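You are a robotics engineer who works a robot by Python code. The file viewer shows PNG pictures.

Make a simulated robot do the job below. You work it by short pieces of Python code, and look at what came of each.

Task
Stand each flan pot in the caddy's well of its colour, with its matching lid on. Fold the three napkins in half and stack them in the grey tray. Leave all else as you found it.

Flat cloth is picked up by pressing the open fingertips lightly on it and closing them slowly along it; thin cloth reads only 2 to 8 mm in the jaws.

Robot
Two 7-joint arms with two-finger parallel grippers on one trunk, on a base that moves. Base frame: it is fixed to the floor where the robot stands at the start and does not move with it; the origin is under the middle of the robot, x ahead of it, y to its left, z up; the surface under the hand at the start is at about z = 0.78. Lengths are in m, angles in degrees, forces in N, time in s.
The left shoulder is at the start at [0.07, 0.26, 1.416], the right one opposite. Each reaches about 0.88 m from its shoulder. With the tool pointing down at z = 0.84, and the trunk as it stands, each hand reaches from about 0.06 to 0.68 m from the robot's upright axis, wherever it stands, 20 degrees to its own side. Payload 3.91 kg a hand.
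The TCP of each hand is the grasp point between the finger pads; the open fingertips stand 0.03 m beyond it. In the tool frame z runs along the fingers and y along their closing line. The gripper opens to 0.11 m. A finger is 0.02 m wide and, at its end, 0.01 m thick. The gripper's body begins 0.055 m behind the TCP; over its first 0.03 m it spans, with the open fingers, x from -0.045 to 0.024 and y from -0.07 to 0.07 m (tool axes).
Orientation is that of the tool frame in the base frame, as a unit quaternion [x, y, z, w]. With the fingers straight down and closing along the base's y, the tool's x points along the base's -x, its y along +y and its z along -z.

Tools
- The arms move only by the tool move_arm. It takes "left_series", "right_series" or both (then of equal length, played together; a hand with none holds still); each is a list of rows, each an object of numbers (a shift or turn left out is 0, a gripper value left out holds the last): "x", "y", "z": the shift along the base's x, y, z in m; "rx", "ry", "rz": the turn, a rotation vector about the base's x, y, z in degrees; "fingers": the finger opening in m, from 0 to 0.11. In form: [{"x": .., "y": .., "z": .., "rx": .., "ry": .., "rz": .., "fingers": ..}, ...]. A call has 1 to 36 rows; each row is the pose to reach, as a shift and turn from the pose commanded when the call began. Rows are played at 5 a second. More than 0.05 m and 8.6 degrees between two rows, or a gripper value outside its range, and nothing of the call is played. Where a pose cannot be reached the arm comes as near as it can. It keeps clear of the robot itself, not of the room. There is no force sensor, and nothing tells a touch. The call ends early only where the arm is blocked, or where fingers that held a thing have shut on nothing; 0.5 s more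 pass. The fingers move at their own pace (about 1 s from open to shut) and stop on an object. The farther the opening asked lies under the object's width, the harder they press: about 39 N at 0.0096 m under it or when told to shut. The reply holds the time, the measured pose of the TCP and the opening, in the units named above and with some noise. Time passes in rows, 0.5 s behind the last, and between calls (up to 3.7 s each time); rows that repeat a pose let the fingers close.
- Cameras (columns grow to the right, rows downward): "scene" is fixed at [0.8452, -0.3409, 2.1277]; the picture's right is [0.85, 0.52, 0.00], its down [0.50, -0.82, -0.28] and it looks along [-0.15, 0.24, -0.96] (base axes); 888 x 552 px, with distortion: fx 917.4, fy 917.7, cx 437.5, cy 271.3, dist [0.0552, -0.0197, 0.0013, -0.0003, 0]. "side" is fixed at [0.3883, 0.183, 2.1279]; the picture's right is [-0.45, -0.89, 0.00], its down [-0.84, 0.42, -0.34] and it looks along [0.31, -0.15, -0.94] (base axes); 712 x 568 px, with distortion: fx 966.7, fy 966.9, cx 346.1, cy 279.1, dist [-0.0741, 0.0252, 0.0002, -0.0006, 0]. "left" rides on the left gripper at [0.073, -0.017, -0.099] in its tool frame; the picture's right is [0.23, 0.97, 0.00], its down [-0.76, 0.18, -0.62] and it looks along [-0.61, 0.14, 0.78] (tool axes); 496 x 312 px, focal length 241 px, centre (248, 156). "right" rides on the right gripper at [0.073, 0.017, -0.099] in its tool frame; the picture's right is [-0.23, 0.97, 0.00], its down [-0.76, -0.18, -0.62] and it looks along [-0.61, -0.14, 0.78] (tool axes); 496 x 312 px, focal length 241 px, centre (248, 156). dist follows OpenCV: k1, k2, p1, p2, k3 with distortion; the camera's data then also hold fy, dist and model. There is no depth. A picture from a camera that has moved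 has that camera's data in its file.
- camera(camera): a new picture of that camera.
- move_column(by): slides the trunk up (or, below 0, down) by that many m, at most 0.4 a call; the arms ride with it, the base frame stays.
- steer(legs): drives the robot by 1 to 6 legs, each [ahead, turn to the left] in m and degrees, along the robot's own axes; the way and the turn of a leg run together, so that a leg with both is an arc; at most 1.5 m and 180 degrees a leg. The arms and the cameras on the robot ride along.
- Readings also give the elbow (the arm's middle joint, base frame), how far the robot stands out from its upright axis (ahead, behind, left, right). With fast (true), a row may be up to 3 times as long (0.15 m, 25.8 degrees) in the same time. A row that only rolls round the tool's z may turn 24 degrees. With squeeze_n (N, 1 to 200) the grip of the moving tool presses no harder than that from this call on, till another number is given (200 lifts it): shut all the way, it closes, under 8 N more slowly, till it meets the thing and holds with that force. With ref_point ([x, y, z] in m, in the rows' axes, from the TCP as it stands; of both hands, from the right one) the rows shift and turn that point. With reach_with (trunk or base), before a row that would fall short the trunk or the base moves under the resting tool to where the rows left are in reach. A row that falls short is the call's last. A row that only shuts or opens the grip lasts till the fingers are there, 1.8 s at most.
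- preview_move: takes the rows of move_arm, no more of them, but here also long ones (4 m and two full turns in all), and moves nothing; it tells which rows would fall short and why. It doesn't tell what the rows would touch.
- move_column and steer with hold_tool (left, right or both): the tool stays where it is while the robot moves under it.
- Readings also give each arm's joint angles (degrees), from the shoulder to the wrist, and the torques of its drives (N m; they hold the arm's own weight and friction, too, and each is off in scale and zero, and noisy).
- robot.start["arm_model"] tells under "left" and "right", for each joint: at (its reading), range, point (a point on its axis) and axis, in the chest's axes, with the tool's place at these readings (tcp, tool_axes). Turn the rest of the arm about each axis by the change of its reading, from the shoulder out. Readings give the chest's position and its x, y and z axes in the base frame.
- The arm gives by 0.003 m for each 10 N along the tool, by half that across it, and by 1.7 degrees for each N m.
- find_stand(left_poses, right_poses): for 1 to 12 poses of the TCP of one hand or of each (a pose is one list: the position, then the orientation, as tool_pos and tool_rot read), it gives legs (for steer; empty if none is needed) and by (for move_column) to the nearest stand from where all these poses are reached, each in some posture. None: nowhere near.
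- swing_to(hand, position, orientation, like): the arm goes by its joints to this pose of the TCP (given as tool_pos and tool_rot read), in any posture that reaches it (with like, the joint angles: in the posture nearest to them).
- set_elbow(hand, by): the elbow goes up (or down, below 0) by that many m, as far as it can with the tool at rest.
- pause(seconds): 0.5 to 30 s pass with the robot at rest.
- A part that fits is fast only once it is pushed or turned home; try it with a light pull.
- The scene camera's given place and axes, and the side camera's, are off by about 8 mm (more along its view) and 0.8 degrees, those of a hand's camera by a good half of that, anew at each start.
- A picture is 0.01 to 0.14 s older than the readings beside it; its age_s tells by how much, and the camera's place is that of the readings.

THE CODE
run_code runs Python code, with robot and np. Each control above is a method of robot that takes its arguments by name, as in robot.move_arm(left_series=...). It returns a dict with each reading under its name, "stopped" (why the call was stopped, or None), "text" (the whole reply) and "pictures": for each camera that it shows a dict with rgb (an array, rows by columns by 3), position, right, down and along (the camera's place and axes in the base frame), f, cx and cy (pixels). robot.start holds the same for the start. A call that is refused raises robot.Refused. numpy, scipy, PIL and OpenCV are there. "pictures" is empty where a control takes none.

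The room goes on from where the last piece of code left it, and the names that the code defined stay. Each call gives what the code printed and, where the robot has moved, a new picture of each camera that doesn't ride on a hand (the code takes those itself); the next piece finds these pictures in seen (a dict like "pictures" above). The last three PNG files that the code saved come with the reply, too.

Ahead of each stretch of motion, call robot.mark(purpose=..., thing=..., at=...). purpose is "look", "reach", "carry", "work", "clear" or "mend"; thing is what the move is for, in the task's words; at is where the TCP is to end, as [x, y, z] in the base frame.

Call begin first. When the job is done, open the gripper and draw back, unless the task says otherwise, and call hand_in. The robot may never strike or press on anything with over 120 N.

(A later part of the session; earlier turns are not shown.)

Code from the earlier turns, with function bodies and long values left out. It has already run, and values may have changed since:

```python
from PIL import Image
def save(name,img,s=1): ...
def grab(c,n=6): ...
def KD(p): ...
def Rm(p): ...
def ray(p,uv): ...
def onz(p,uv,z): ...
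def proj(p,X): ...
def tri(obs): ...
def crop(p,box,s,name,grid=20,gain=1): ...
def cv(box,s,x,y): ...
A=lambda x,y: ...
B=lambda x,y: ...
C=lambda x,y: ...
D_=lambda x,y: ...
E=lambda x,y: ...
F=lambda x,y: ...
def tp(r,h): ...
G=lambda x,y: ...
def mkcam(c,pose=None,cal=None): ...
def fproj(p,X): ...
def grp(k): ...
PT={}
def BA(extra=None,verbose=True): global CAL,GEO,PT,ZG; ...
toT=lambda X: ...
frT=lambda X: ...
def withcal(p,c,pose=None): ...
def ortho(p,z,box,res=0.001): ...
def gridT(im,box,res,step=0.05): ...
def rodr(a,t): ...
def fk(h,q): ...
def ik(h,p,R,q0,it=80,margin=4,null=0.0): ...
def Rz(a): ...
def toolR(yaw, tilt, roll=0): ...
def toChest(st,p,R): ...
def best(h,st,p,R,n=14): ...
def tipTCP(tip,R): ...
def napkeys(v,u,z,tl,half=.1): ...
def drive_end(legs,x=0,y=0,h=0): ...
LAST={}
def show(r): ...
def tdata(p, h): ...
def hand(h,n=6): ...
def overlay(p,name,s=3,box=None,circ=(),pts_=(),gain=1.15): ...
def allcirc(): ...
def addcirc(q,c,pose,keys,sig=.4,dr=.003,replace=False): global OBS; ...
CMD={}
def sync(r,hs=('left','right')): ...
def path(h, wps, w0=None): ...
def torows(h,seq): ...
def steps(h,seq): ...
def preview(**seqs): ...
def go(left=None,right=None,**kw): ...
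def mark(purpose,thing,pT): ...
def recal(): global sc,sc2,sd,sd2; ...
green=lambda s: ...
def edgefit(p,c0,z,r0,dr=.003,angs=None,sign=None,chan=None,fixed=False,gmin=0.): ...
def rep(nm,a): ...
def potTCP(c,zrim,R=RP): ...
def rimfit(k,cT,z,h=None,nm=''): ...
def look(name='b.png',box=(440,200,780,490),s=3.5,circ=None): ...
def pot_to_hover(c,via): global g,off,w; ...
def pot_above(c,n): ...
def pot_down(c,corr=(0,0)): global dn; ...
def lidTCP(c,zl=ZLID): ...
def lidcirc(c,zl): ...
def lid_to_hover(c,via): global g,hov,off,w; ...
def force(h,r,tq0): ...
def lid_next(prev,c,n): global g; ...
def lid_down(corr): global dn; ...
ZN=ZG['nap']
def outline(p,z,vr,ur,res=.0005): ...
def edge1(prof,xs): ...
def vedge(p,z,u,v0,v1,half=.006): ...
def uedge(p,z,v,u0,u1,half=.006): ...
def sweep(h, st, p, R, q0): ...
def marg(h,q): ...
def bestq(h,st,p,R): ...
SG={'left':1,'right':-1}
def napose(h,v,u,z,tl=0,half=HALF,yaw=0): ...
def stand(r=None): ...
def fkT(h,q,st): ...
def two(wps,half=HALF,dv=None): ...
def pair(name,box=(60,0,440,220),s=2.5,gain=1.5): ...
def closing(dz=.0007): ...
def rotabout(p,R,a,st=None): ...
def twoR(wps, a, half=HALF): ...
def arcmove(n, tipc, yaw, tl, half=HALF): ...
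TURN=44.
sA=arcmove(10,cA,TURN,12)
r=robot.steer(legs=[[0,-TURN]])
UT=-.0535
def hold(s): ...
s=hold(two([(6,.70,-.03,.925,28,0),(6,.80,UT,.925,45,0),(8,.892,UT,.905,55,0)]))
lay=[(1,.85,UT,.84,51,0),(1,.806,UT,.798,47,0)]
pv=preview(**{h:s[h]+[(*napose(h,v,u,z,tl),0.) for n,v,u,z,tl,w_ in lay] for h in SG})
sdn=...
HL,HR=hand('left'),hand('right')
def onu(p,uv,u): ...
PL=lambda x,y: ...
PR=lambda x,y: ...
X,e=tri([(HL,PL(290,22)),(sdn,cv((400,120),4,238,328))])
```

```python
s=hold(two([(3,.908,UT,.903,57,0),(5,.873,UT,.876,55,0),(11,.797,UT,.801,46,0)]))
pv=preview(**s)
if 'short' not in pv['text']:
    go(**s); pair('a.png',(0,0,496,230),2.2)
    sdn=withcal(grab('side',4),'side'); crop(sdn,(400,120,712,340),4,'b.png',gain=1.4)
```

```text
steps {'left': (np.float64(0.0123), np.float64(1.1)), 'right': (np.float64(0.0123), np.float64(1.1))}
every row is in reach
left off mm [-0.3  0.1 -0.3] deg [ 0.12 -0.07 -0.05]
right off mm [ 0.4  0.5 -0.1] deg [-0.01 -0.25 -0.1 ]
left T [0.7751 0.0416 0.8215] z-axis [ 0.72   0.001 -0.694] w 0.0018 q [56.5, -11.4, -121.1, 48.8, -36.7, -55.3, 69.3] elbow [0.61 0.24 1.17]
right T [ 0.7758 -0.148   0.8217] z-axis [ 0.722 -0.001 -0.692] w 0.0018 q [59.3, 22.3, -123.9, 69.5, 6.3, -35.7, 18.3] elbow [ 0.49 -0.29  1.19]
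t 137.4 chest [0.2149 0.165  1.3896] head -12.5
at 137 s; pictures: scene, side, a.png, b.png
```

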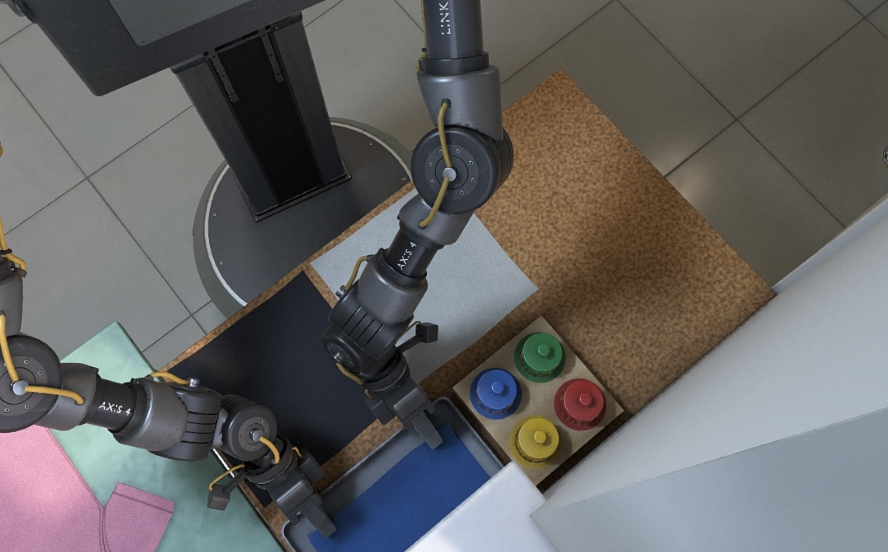

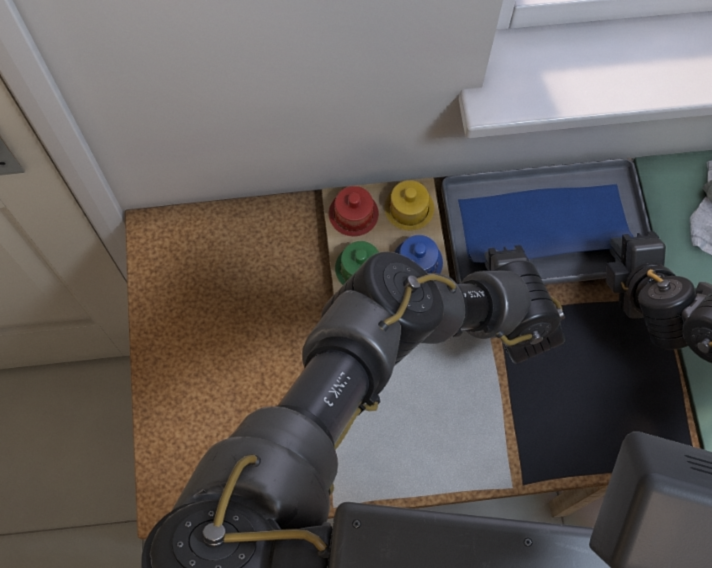

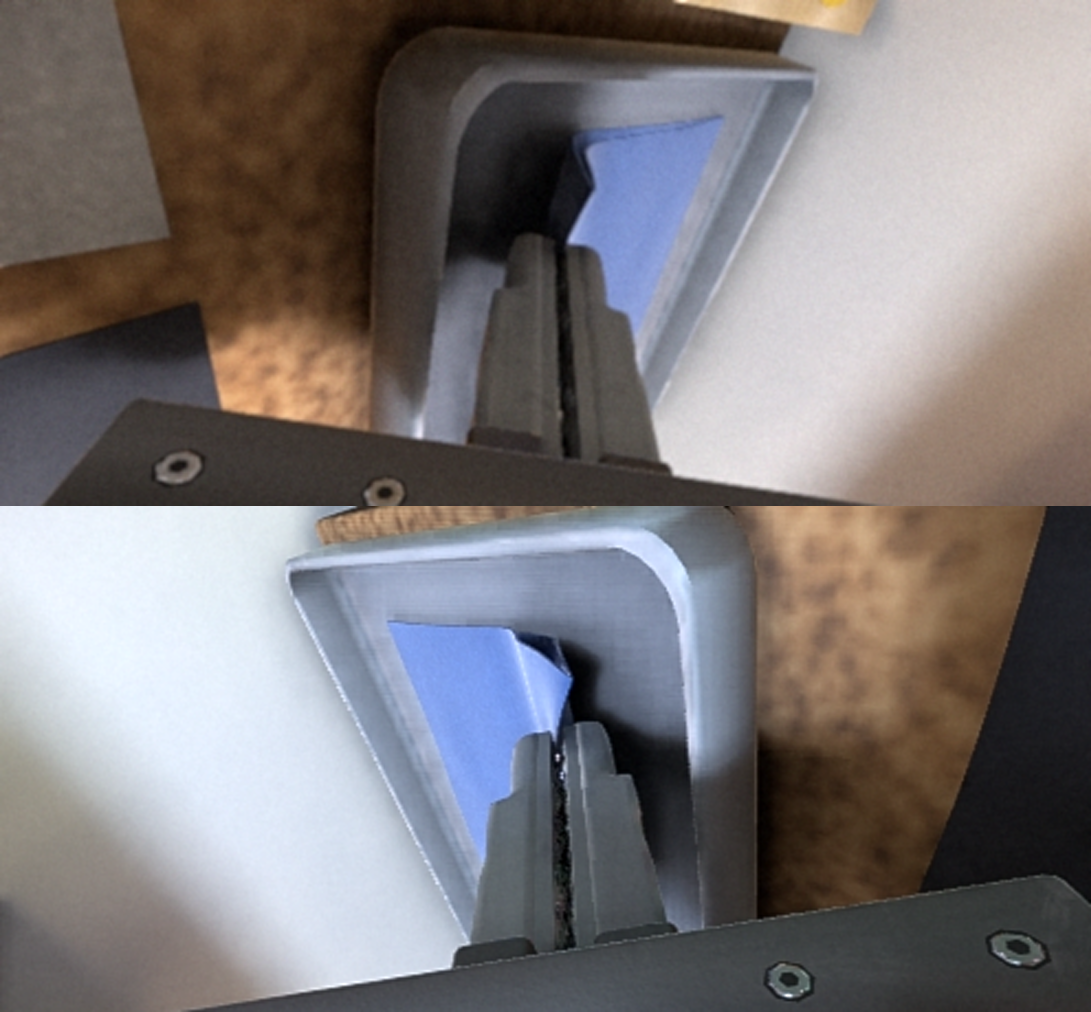

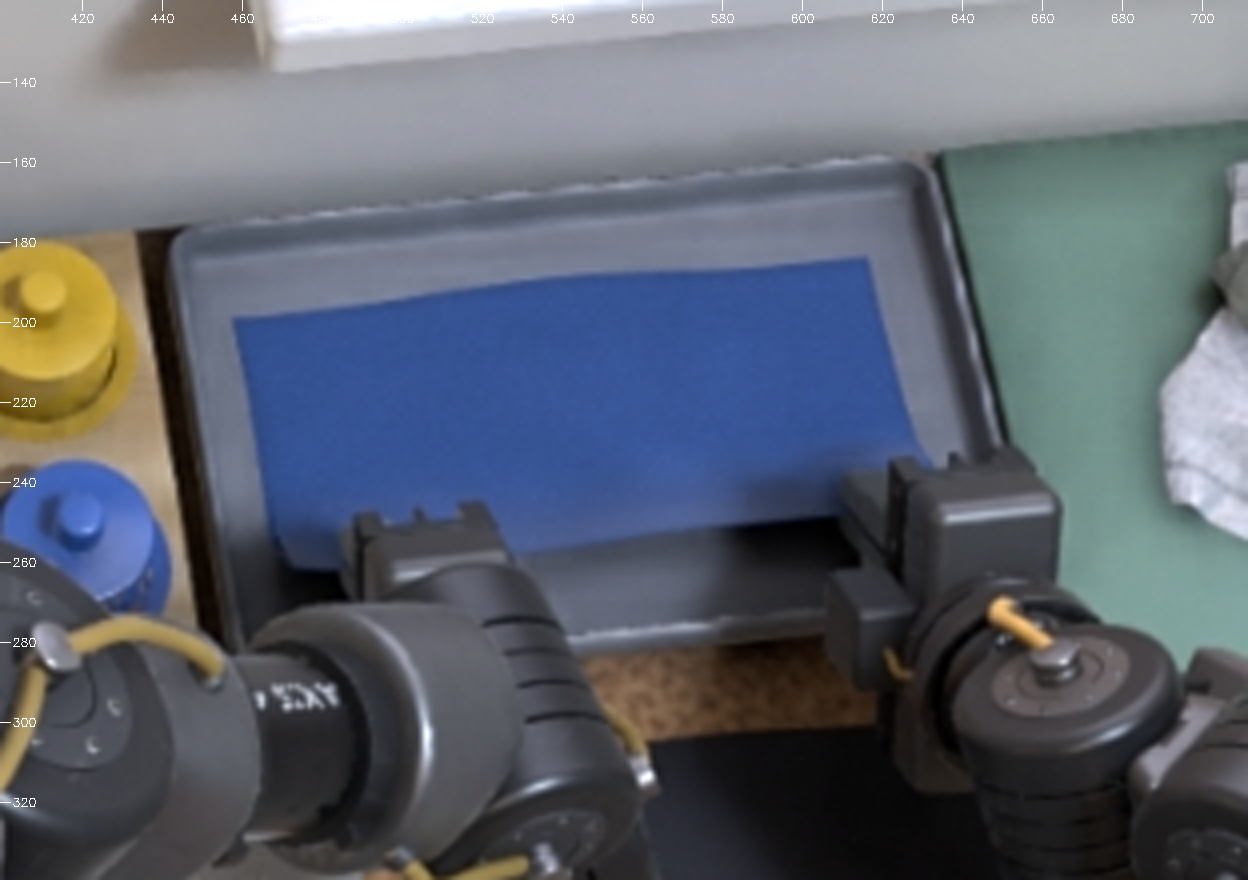

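```python
def release(v,z,tl=46,u=UT):
    a=np.array([-np.sin(np.radians(tl)),np.cos(np.radians(tl))]); out={h:[] for h in SG}
    for dv_,d,w_ in((-.003,0,0.),(-.003,.001,.016),(-.003,.006,.016),(-.003,.014,.016),(-.003,.026,.016),(-.003,.042,.016),(-.003,.058,.016)):
        for h in SG: out[h].append((*napose(h,v+dv_+a[0]*d,u,z+a[1]*d,tl),w_))
    return out
mark('clear','blue napkin',napose('left',.752,UT,.841,46)[0])
s=release(.797,.801); s={h:s[h][:2] for h in s}; s2={h:v_[2:] for h,v_ in release(.797,.801).items()}
s={h:[s[h][0],(s[h][0][0],s[h][0][1],.016)]+s2[h] for h in s}
go(**s); pair('a.png',(0,0,496,230),2.2)
sdn=withcal(grab('side',4),'side'); crop(sdn,(400,120,712,340),4,'b.png',gain=1.4)
```

```text
left off mm [0.5 0.5 0.4] deg [ 0.12 -0.07 -0.05]
right off mm [-0.1 -0.3 -0.1] deg [-0.01 -0.25 -0.1 ]
left T [0.7312 0.042  0.8625] z-axis [ 0.72   0.001 -0.694] w 0.016 q [56.7, -7.1, -110.0, 65.4, -51.7, -69.4, 76.8] elbow [0.62 0.26 1.18]
right T [ 0.7306 -0.1488  0.862 ] z-axis [ 0.722 -0.001 -0.692] w 0.016 q [61.2, 30.6, -122.1, 87.5, 8.5, -45.2, 11.9] elbow [ 0.47 -0.33  1.21]
t 139.5 chest [0.2146 0.165  1.3891] head -12.5
at 140 s; pictures: scene, side, a.png, b.png
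```

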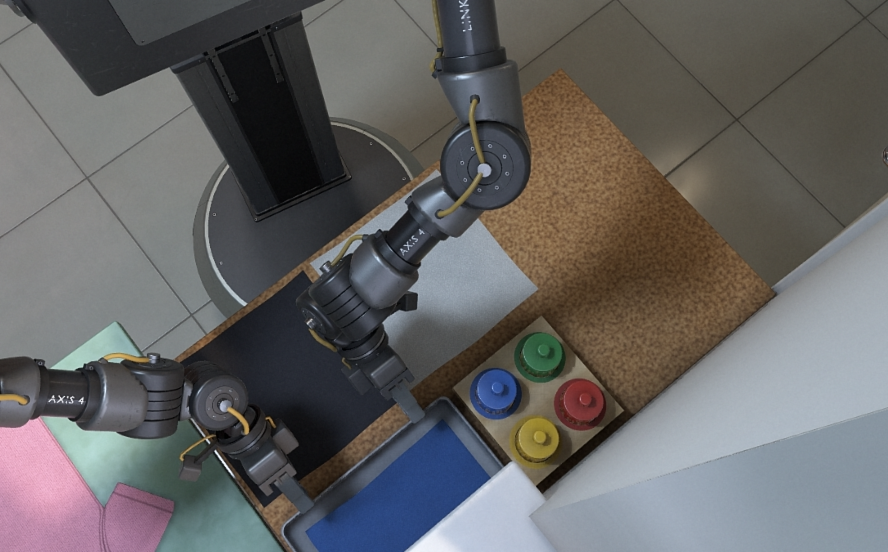

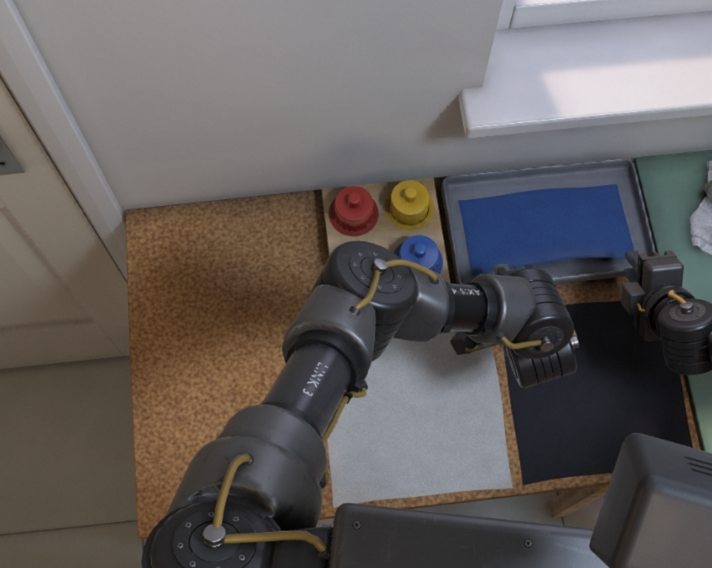

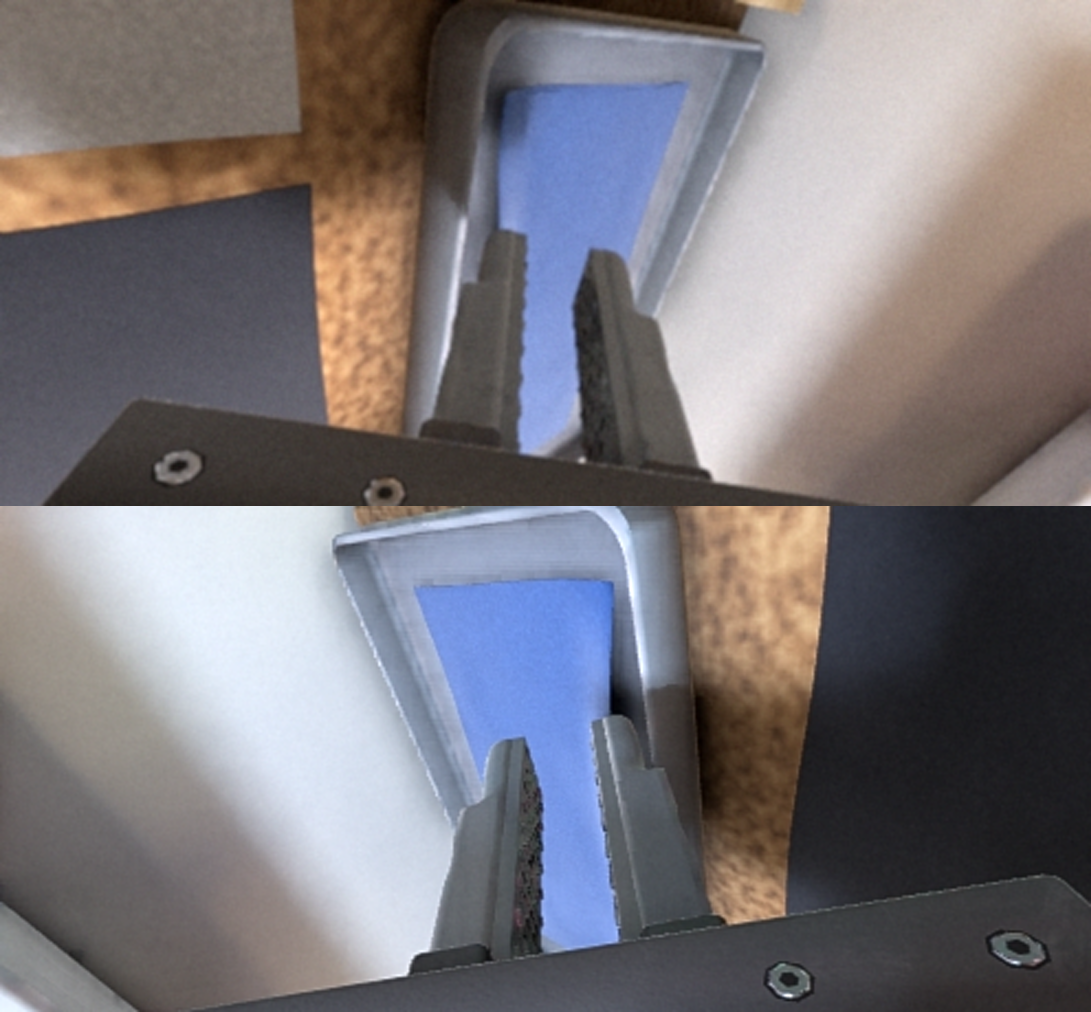

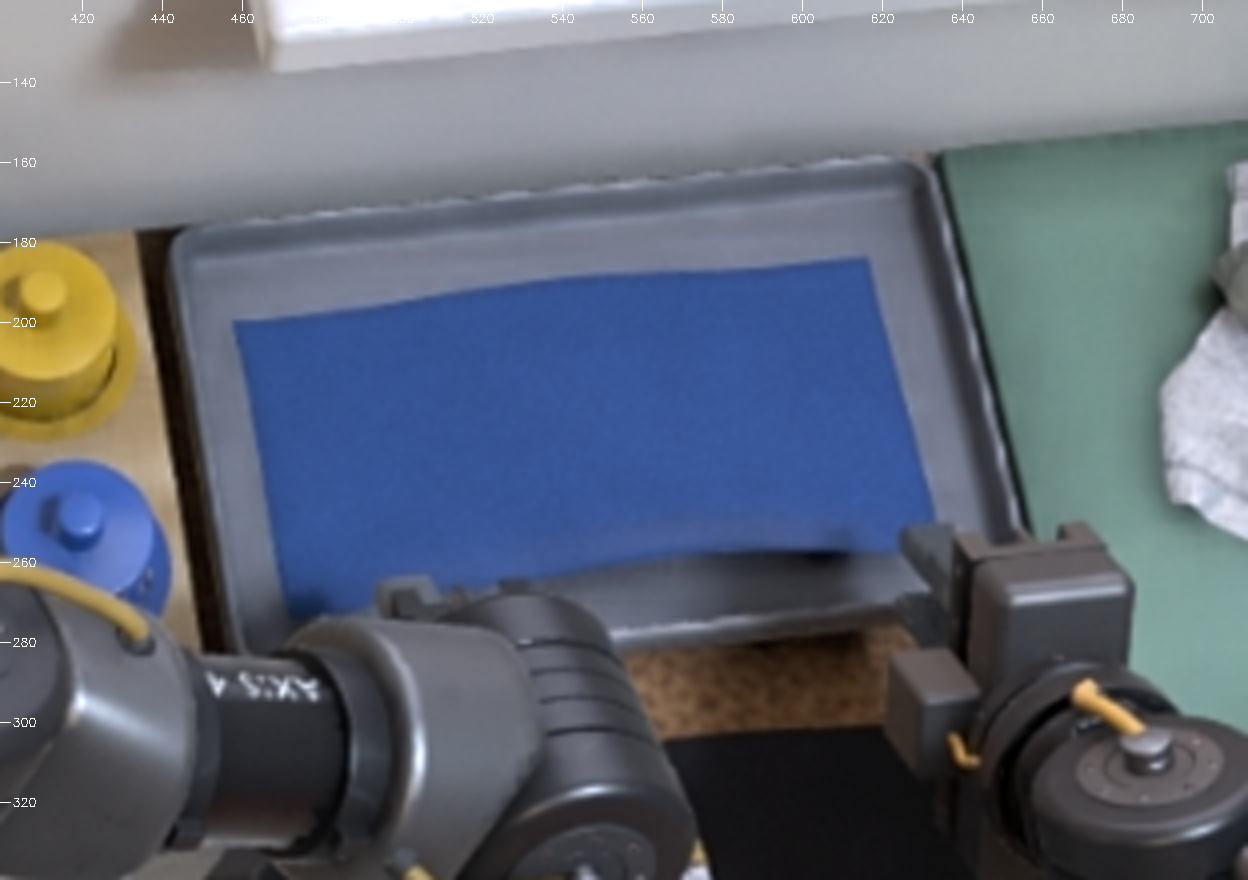

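```python
def trayview(name,z=.787):
    a=withcal(grab('scene',5),'scene'); b=withcal(grab('side',5),'side'); box=(.73,.96,-.23,.12)
    Image.fromarray(np.hstack([gridT(np.clip(ortho(p,z,box,.0005)*1.25,0,255).astype(np.uint8),box,.0005,.02) for p in(b,a)])).save(name); return a,b
UW=.184; DV={'left':.0011,'right':-.0011}; VW=.5891
s=two([(6,.68,.0,.85,30,.026),(13,VW,UW,.805,0,.046)],dv=DV)
ext=two([(6,.68,.0,.85,30,.026),(13,VW,UW,.805,0,.046),(3,VW,UW,.778,0,None),(6,VW,UW,.915,0,None),(4,.70,-.03,.925,28,0),(4,.908,UT,.905,57,0)],dv=DV)
pv=preview(**ext); print({h:steps(h,s[h]) for h in SG})
if 'short' not in pv['text']:
    mark('reach','white napkin',napose('left',VW,UW,.778)[0]); r=go(**s)
    TQ0={h:np.array(r[h+'_joint torques']) for h in SG}
    scn,sdn=trayview('c.png')
    HL,HR=hand('left'),hand('right'); corn=[PT[k] for k in PT if k[:3]=='wh_']+[frT([.589,.31,ZN]),frT([.589,.058,ZN])]
    overlay(HL,'a.png',2,pts_=corn); overlay(HR,'b.png',2,pts_=corn)
```

```text
steps {'left': (np.float64(0.0793), np.float64(9.5)), 'right': (np.float64(0.0793), np.float64(9.5))}
every row is in reach
{'left': (np.float64(0.0209), np.float64(3.5)), 'right': (np.float64(0.0209), np.float64(3.5))}
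left off mm [-0.2  0.  -0.2] deg [-0.23 -0.12 -0.11]
right off mm [0.4 0.4 0.2] deg [-0.16 -0.03  0.05]
left T [0.59   0.279  0.8348] z-axis [ 0.002 -0.004 -1.   ] w 0.0458 q [58.7, 27.9, -111.0, 104.6, -60.3, -35.4, 84.8] elbow [0.66 0.49 1.2 ]
right T [0.5884 0.0894 0.8352] z-axis [ 0.    -0.003 -1.   ] w 0.0448 q [54.8, -1.6, -99.5, 75.8, -72.5, -32.0, 62.8] elbow [ 0.53 -0.13  1.17]
t 143.9 chest [0.2148 0.1652 1.3891] head -12.5
at 144 s; pictures: scene, side, c.png, a.png, b.png
```

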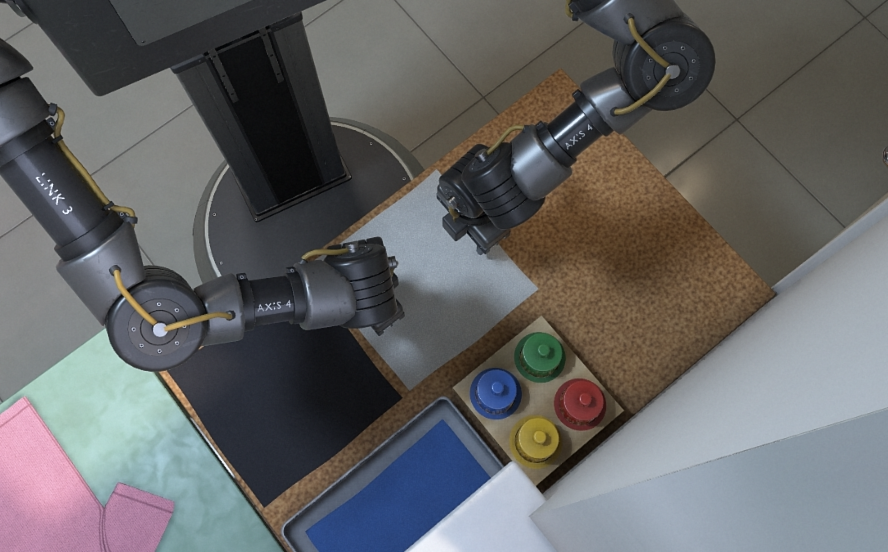

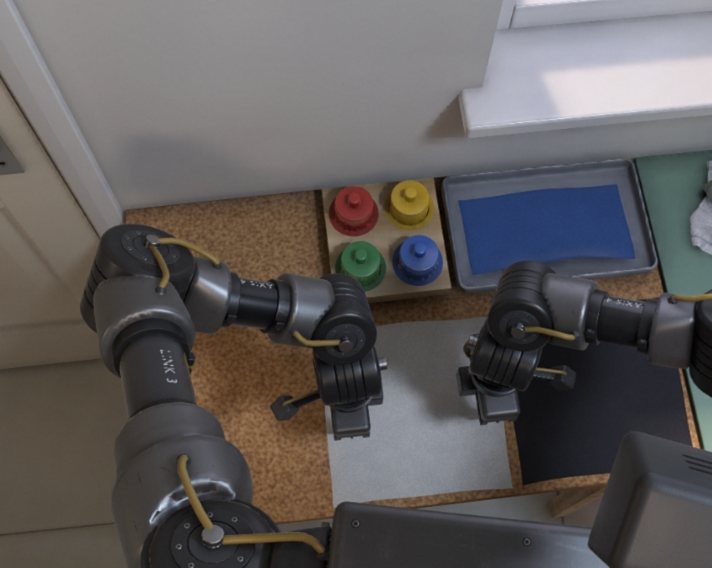

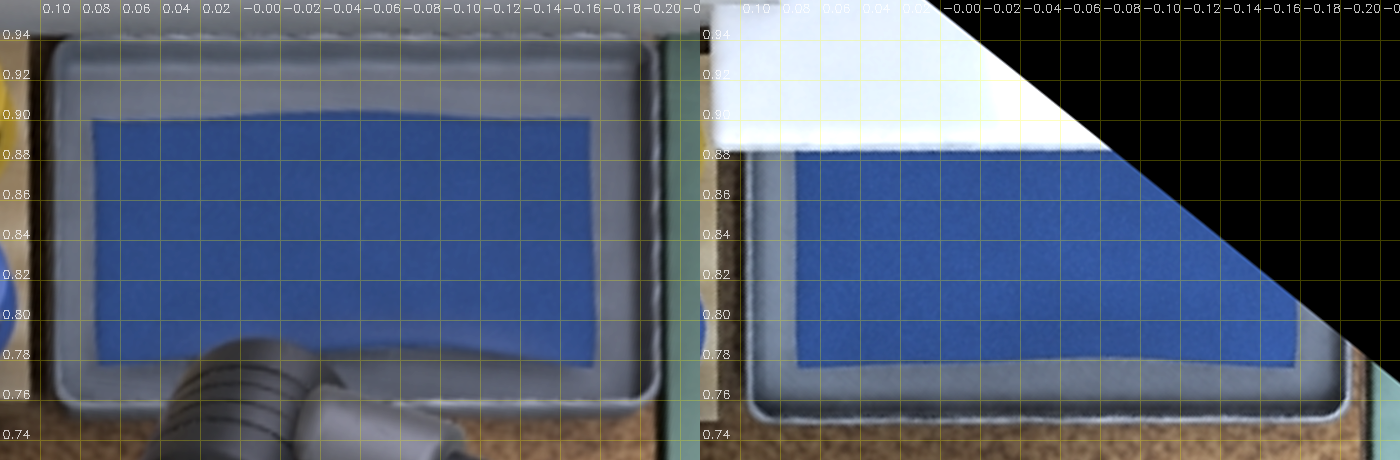

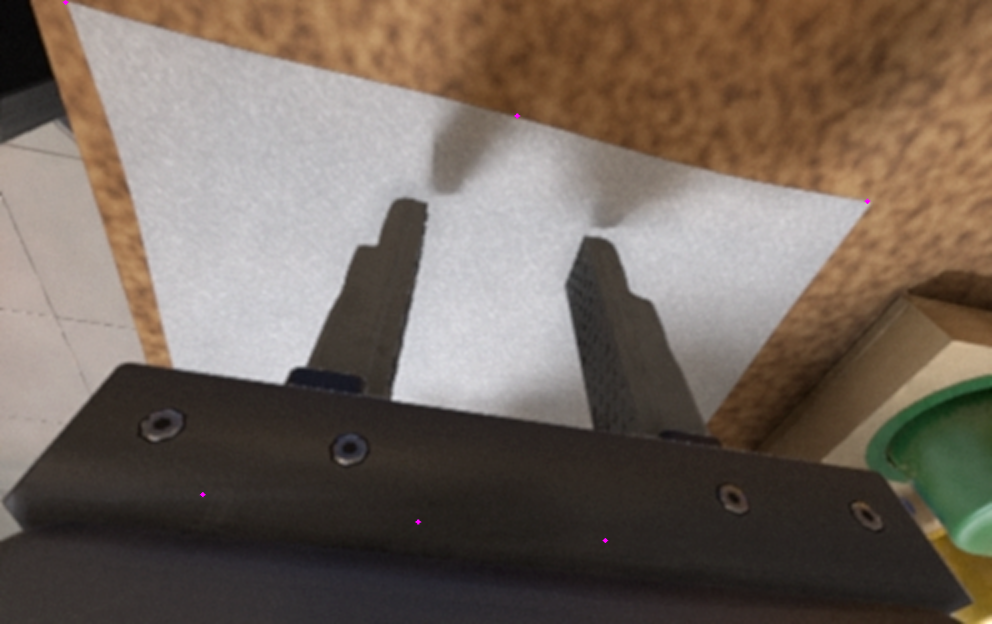

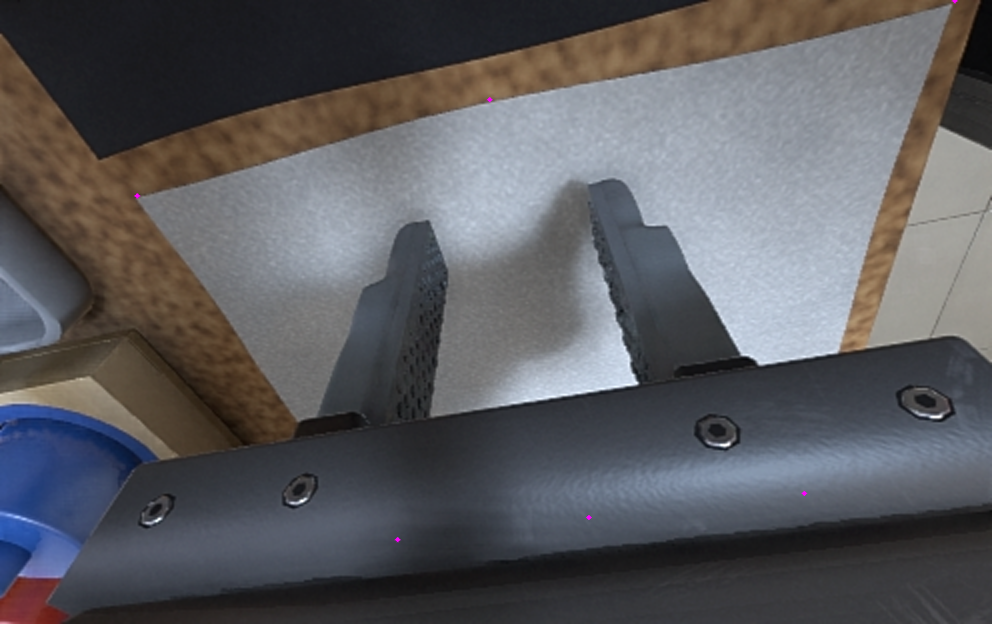

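```python
def pinch(nm,v,u,dv):
    r=go(**two([(5,v,u,.7786,0,None)],dv=dv))
    for h in SG: print(h,force(h,r,TQ0[h]))
    mark('work',nm,CMD['left'][0]); tgt={h:[CMD[h][0].copy(),CMD[h][1].copy()] for h in SG}
    for k in range(3):
        w0=min(LAST[h+'_gripper_width'] for h in SG); ws=[x for x in(.039,.032,.025,.018,.011,.005) if x<w0-.003]+[0.]
        try: go(**{h:[(tgt[h][0],tgt[h][1],x) for x in ws] for h in SG},squeeze_n=30); break
        except RuntimeError:
            if max(LAST[h+'_gripper_width'] for h in SG)<.004: break
    for h in SG: print(h,force(h,LAST,TQ0[h]))
    pair('a.png')
    q=withcal(grab('side',4),'side'); p=withcal(grab('scene',4),'scene'); box=(.44,.74,u-.16,u+.16)
    Image.fromarray(np.hstack([gridT(np.clip(ortho(x,ZN,box,.0005)*1.3,0,255).astype(np.uint8),box,.0005,.02) for x in(q,p)])).save('b.png')
pinch('white napkin',VW,UW,DV)
```

```text
left off mm [-0.   0.3  2.7] deg [-0.07 -0.09 -0.2 ]
right off mm [0.  0.8 2.4] deg [-0.16 -0.03  0.05]
left T [0.5902 0.2793 0.8113] z-axis [ 0.002 -0.001 -1.   ] w 0.0458 q [57.0, 27.1, -112.6, 100.1, -55.9, -35.1, 80.4] elbow [0.65 0.49 1.19]
right T [0.588  0.0898 0.811 ] z-axis [ 0.    -0.003 -1.   ] w 0.0448 q [52.9, -2.3, -101.0, 70.9, -68.2, -32.0, 58.1] elbow [ 0.53 -0.12  1.16]
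t 145.2 chest [0.2137 0.1652 1.3891] head -12.5
left [-0.8 -0.1 -8.2]
right [ 0.8  3.2 -6.7]
left off mm [-0.8 -0.1  2.6] deg [-0.    0.   -0.11]
right off mm [-0.   1.3  2.4] deg [-0.16 -0.03  0.21]
left T [0.5894 0.2789 0.8112] z-axis [ 0.  0. -1.] w 0.0018 q [57.0, 26.9, -112.5, 100.0, -56.2, -35.0, 80.8] elbow [0.65 0.48 1.19]
right T [0.588  0.0903 0.811 ] z-axis [ 0.    -0.003 -1.   ] w 0.002 q [52.9, -2.4, -101.0, 70.9, -68.2, -31.9, 57.9] elbow [ 0.53 -0.12  1.16]
t 147.3 chest [0.2134 0.1651 1.3887] head -12.5
left [-0.   1.3 -6.8]
right [ 0.8  1.9 -7.8]
at 147 s; pictures: scene, side, a.png, b.png
```

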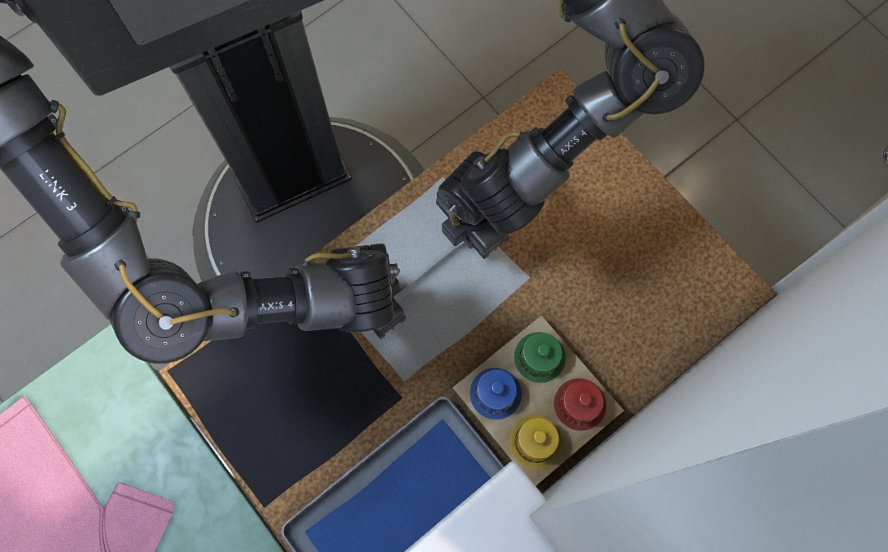

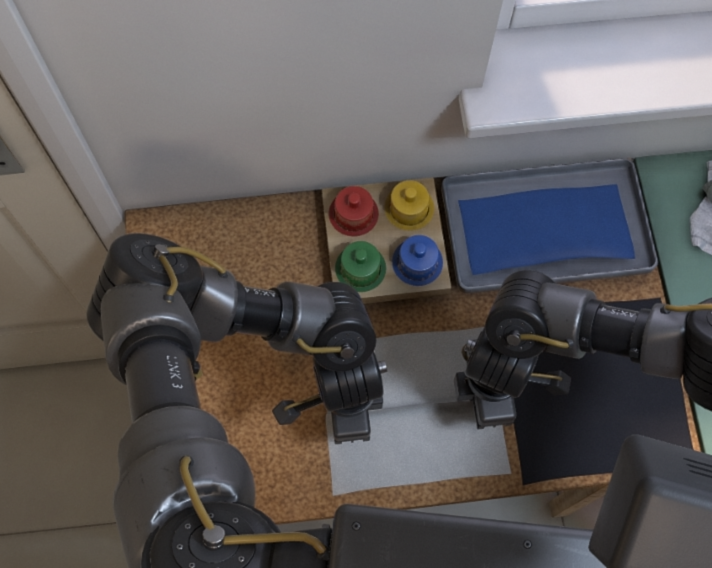

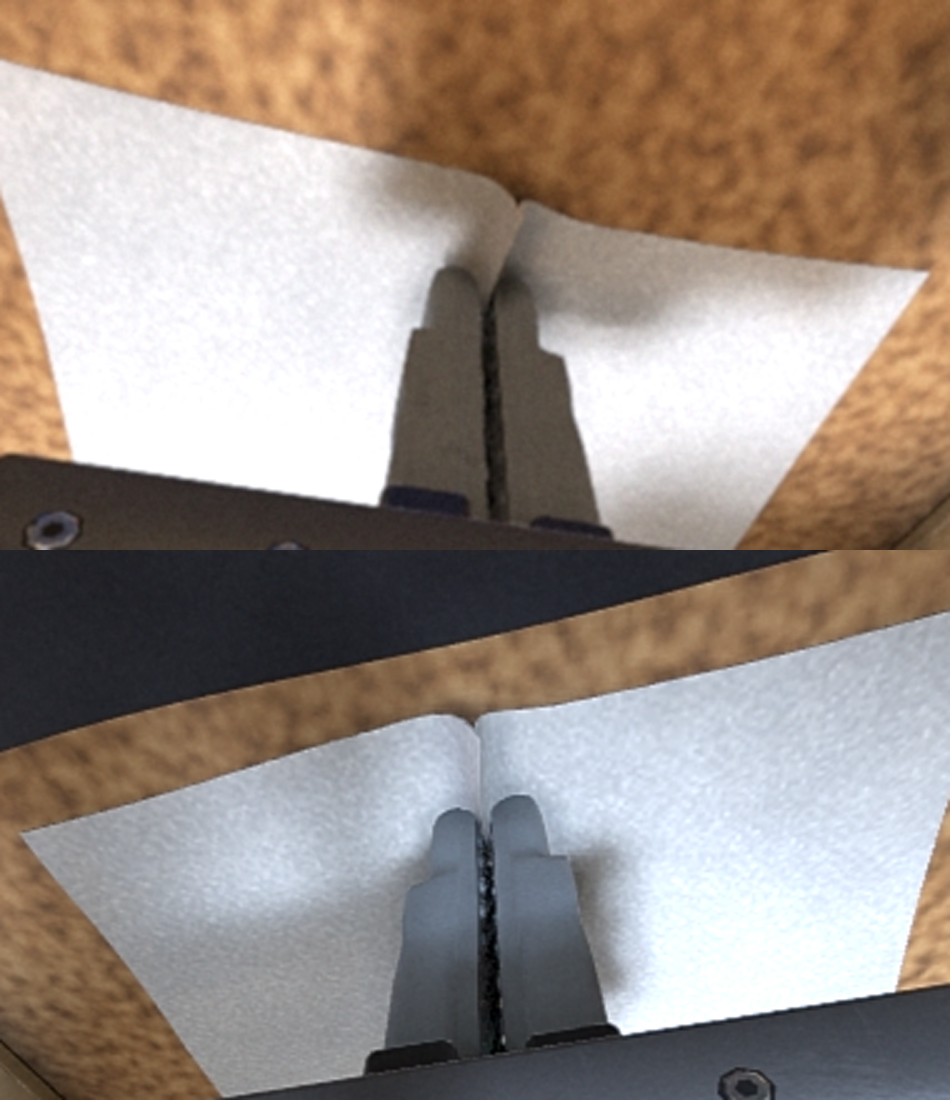

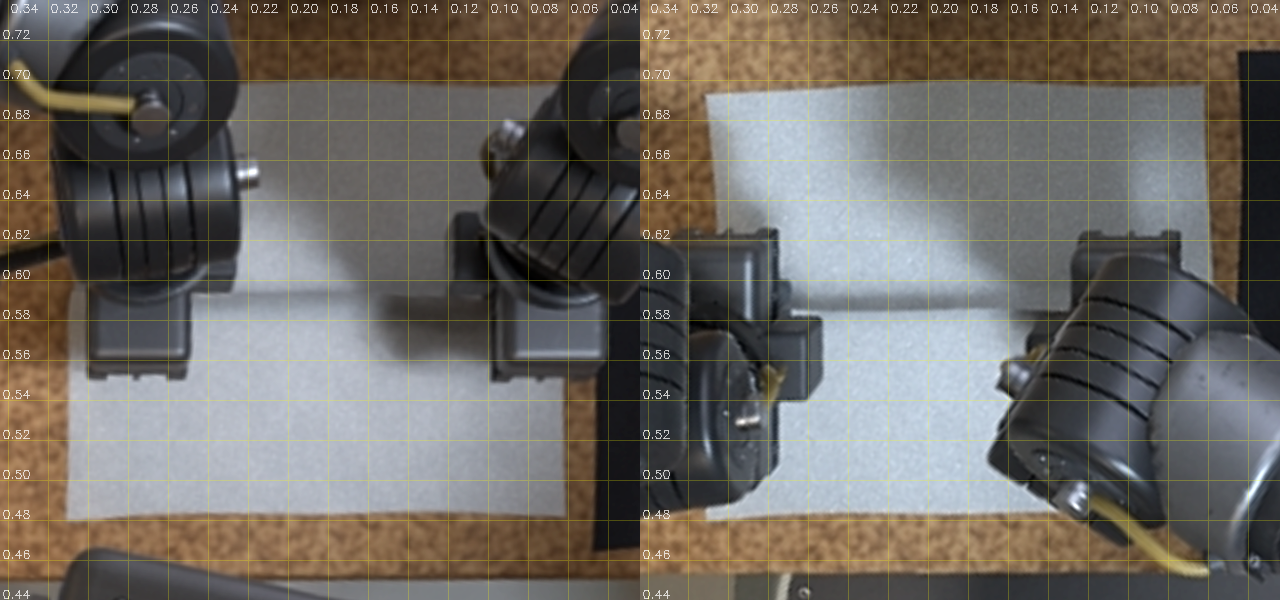

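```python
mark('work','white napkin',napose('left',VW,UW,.915)[0])
s=hold(two([(11,VW,UW,.915,0,0)],dv=DV)); go(**s)
pair('a.png',(0,0,496,230),2.2)
assert min(LAST[h+'_gripper_width'] for h in SG)>.001
```

```text
left off mm [ 0.1  0.  -0.3] deg [-0.    0.   -0.11]
right off mm [-0.   0.7  0.1] deg [-0.09  0.07  0.21]
left T [0.5903 0.279  0.9447] z-axis [ 0.  0. -1.] w 0.0018 q [74.2, 27.3, -113.3, 123.4, -71.5, -28.4, 106.8] elbow [0.7  0.48 1.28]
right T [0.588  0.0897 0.9451] z-axis [-0.001 -0.002 -1.   ] w 0.0018 q [77.7, -4.4, -113.3, 97.1, -69.3, -14.9, 88.6] elbow [ 0.59 -0.13  1.3 ]
t 150.0 chest [0.215  0.1651 1.3896] head -12.5
at 151 s; pictures: scene, side, a.png
```

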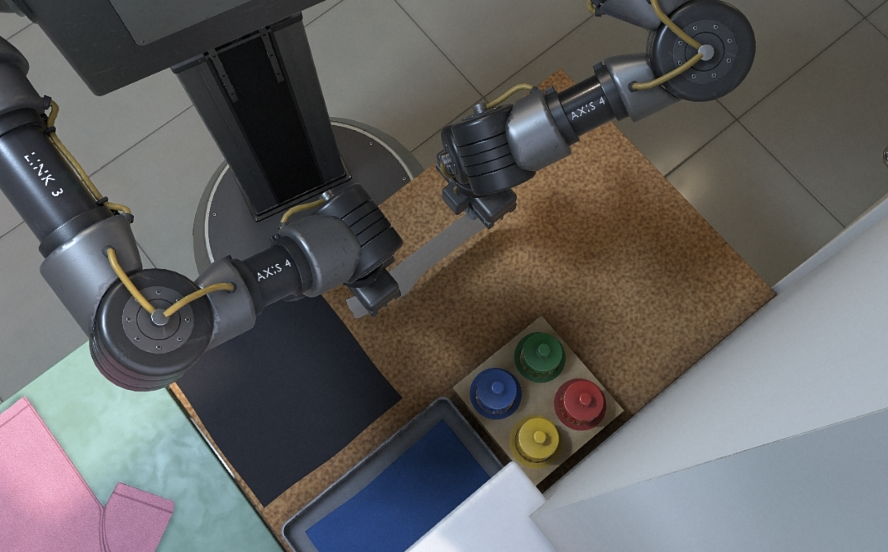

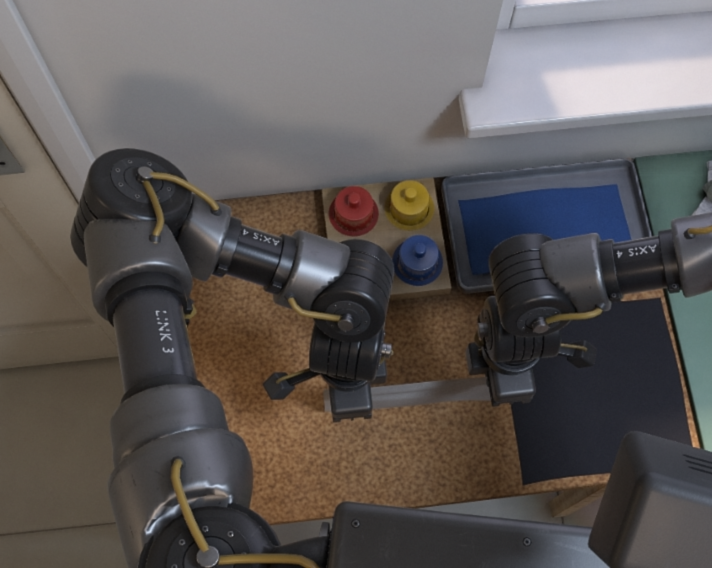

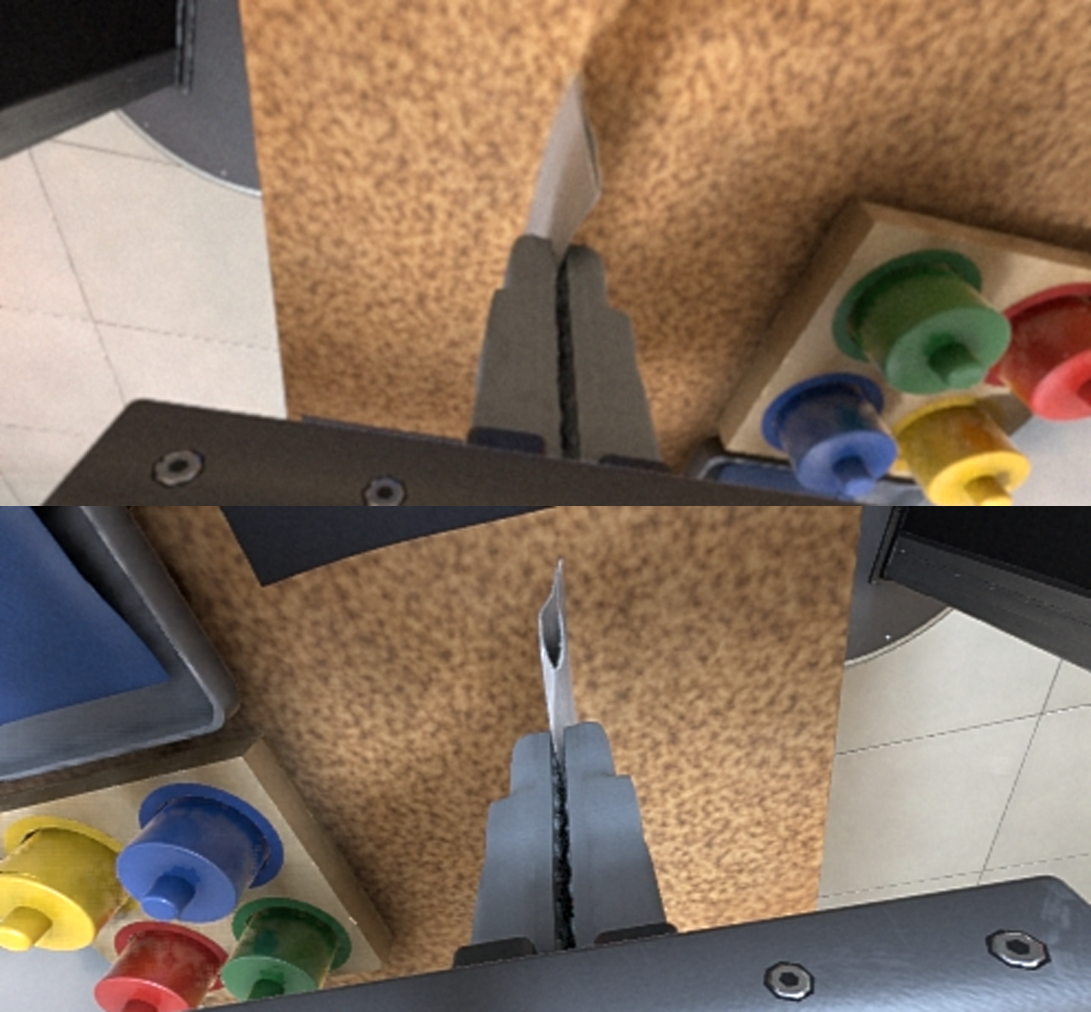

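```python
mark('carry','white napkin',napose('left',.797,UT,.805,46)[0])
s=hold(two([(11,.69,-.025,.928,26,0),(6,.80,UT,.928,45,0),(9,.907,UT,.912,57,0)]))
pv=preview(**{h:s[h]+[(*napose(h,v,UT,z,tl),0.) for v,z,tl in((.873,.88,55),(.797,.805,46))] for h in SG}); print({h:steps(h,s[h]) for h in SG})
if 'short' not in pv['text']:
    go(**s); pair('a.png',(0,0,496,230),2.2)
    sdn=withcal(grab('side',4),'side'); crop(sdn,(400,120,712,340),4,'b.png',gain=1.4)
```

```text
steps {'left': (np.float64(0.1021), np.float64(9.0)), 'right': (np.float64(0.1021), np.float64(9.0))}
every row is in reach
{'left': (np.float64(0.0284), np.float64(3.6)), 'right': (np.float64(0.0284), np.float64(3.6))}
left off mm [0.5 0.2 0.4] deg [-0.04  0.33 -0.  ]
right off mm [ 0.2  0.3 -0.1] deg [-0.06  0.03 -0.05]
left T [0.8824 0.0417 0.9287] z-axis [ 0.836 -0.    -0.549] w 0.002 q [68.6, -9.4, -121.8, 50.5, -38.3, -54.9, 69.7] elbow [0.65 0.25 1.24]
right T [ 0.8821 -0.1482  0.9282] z-axis [ 0.838 -0.001 -0.545] w 0.0018 q [68.7, 19.4, -122.4, 65.5, 5.9, -33.4, 19.7] elbow [ 0.53 -0.27  1.24]
t 156.1 chest [0.2149 0.165  1.3892] head -12.5
at 157 s; pictures: scene, side, a.png, b.png
```

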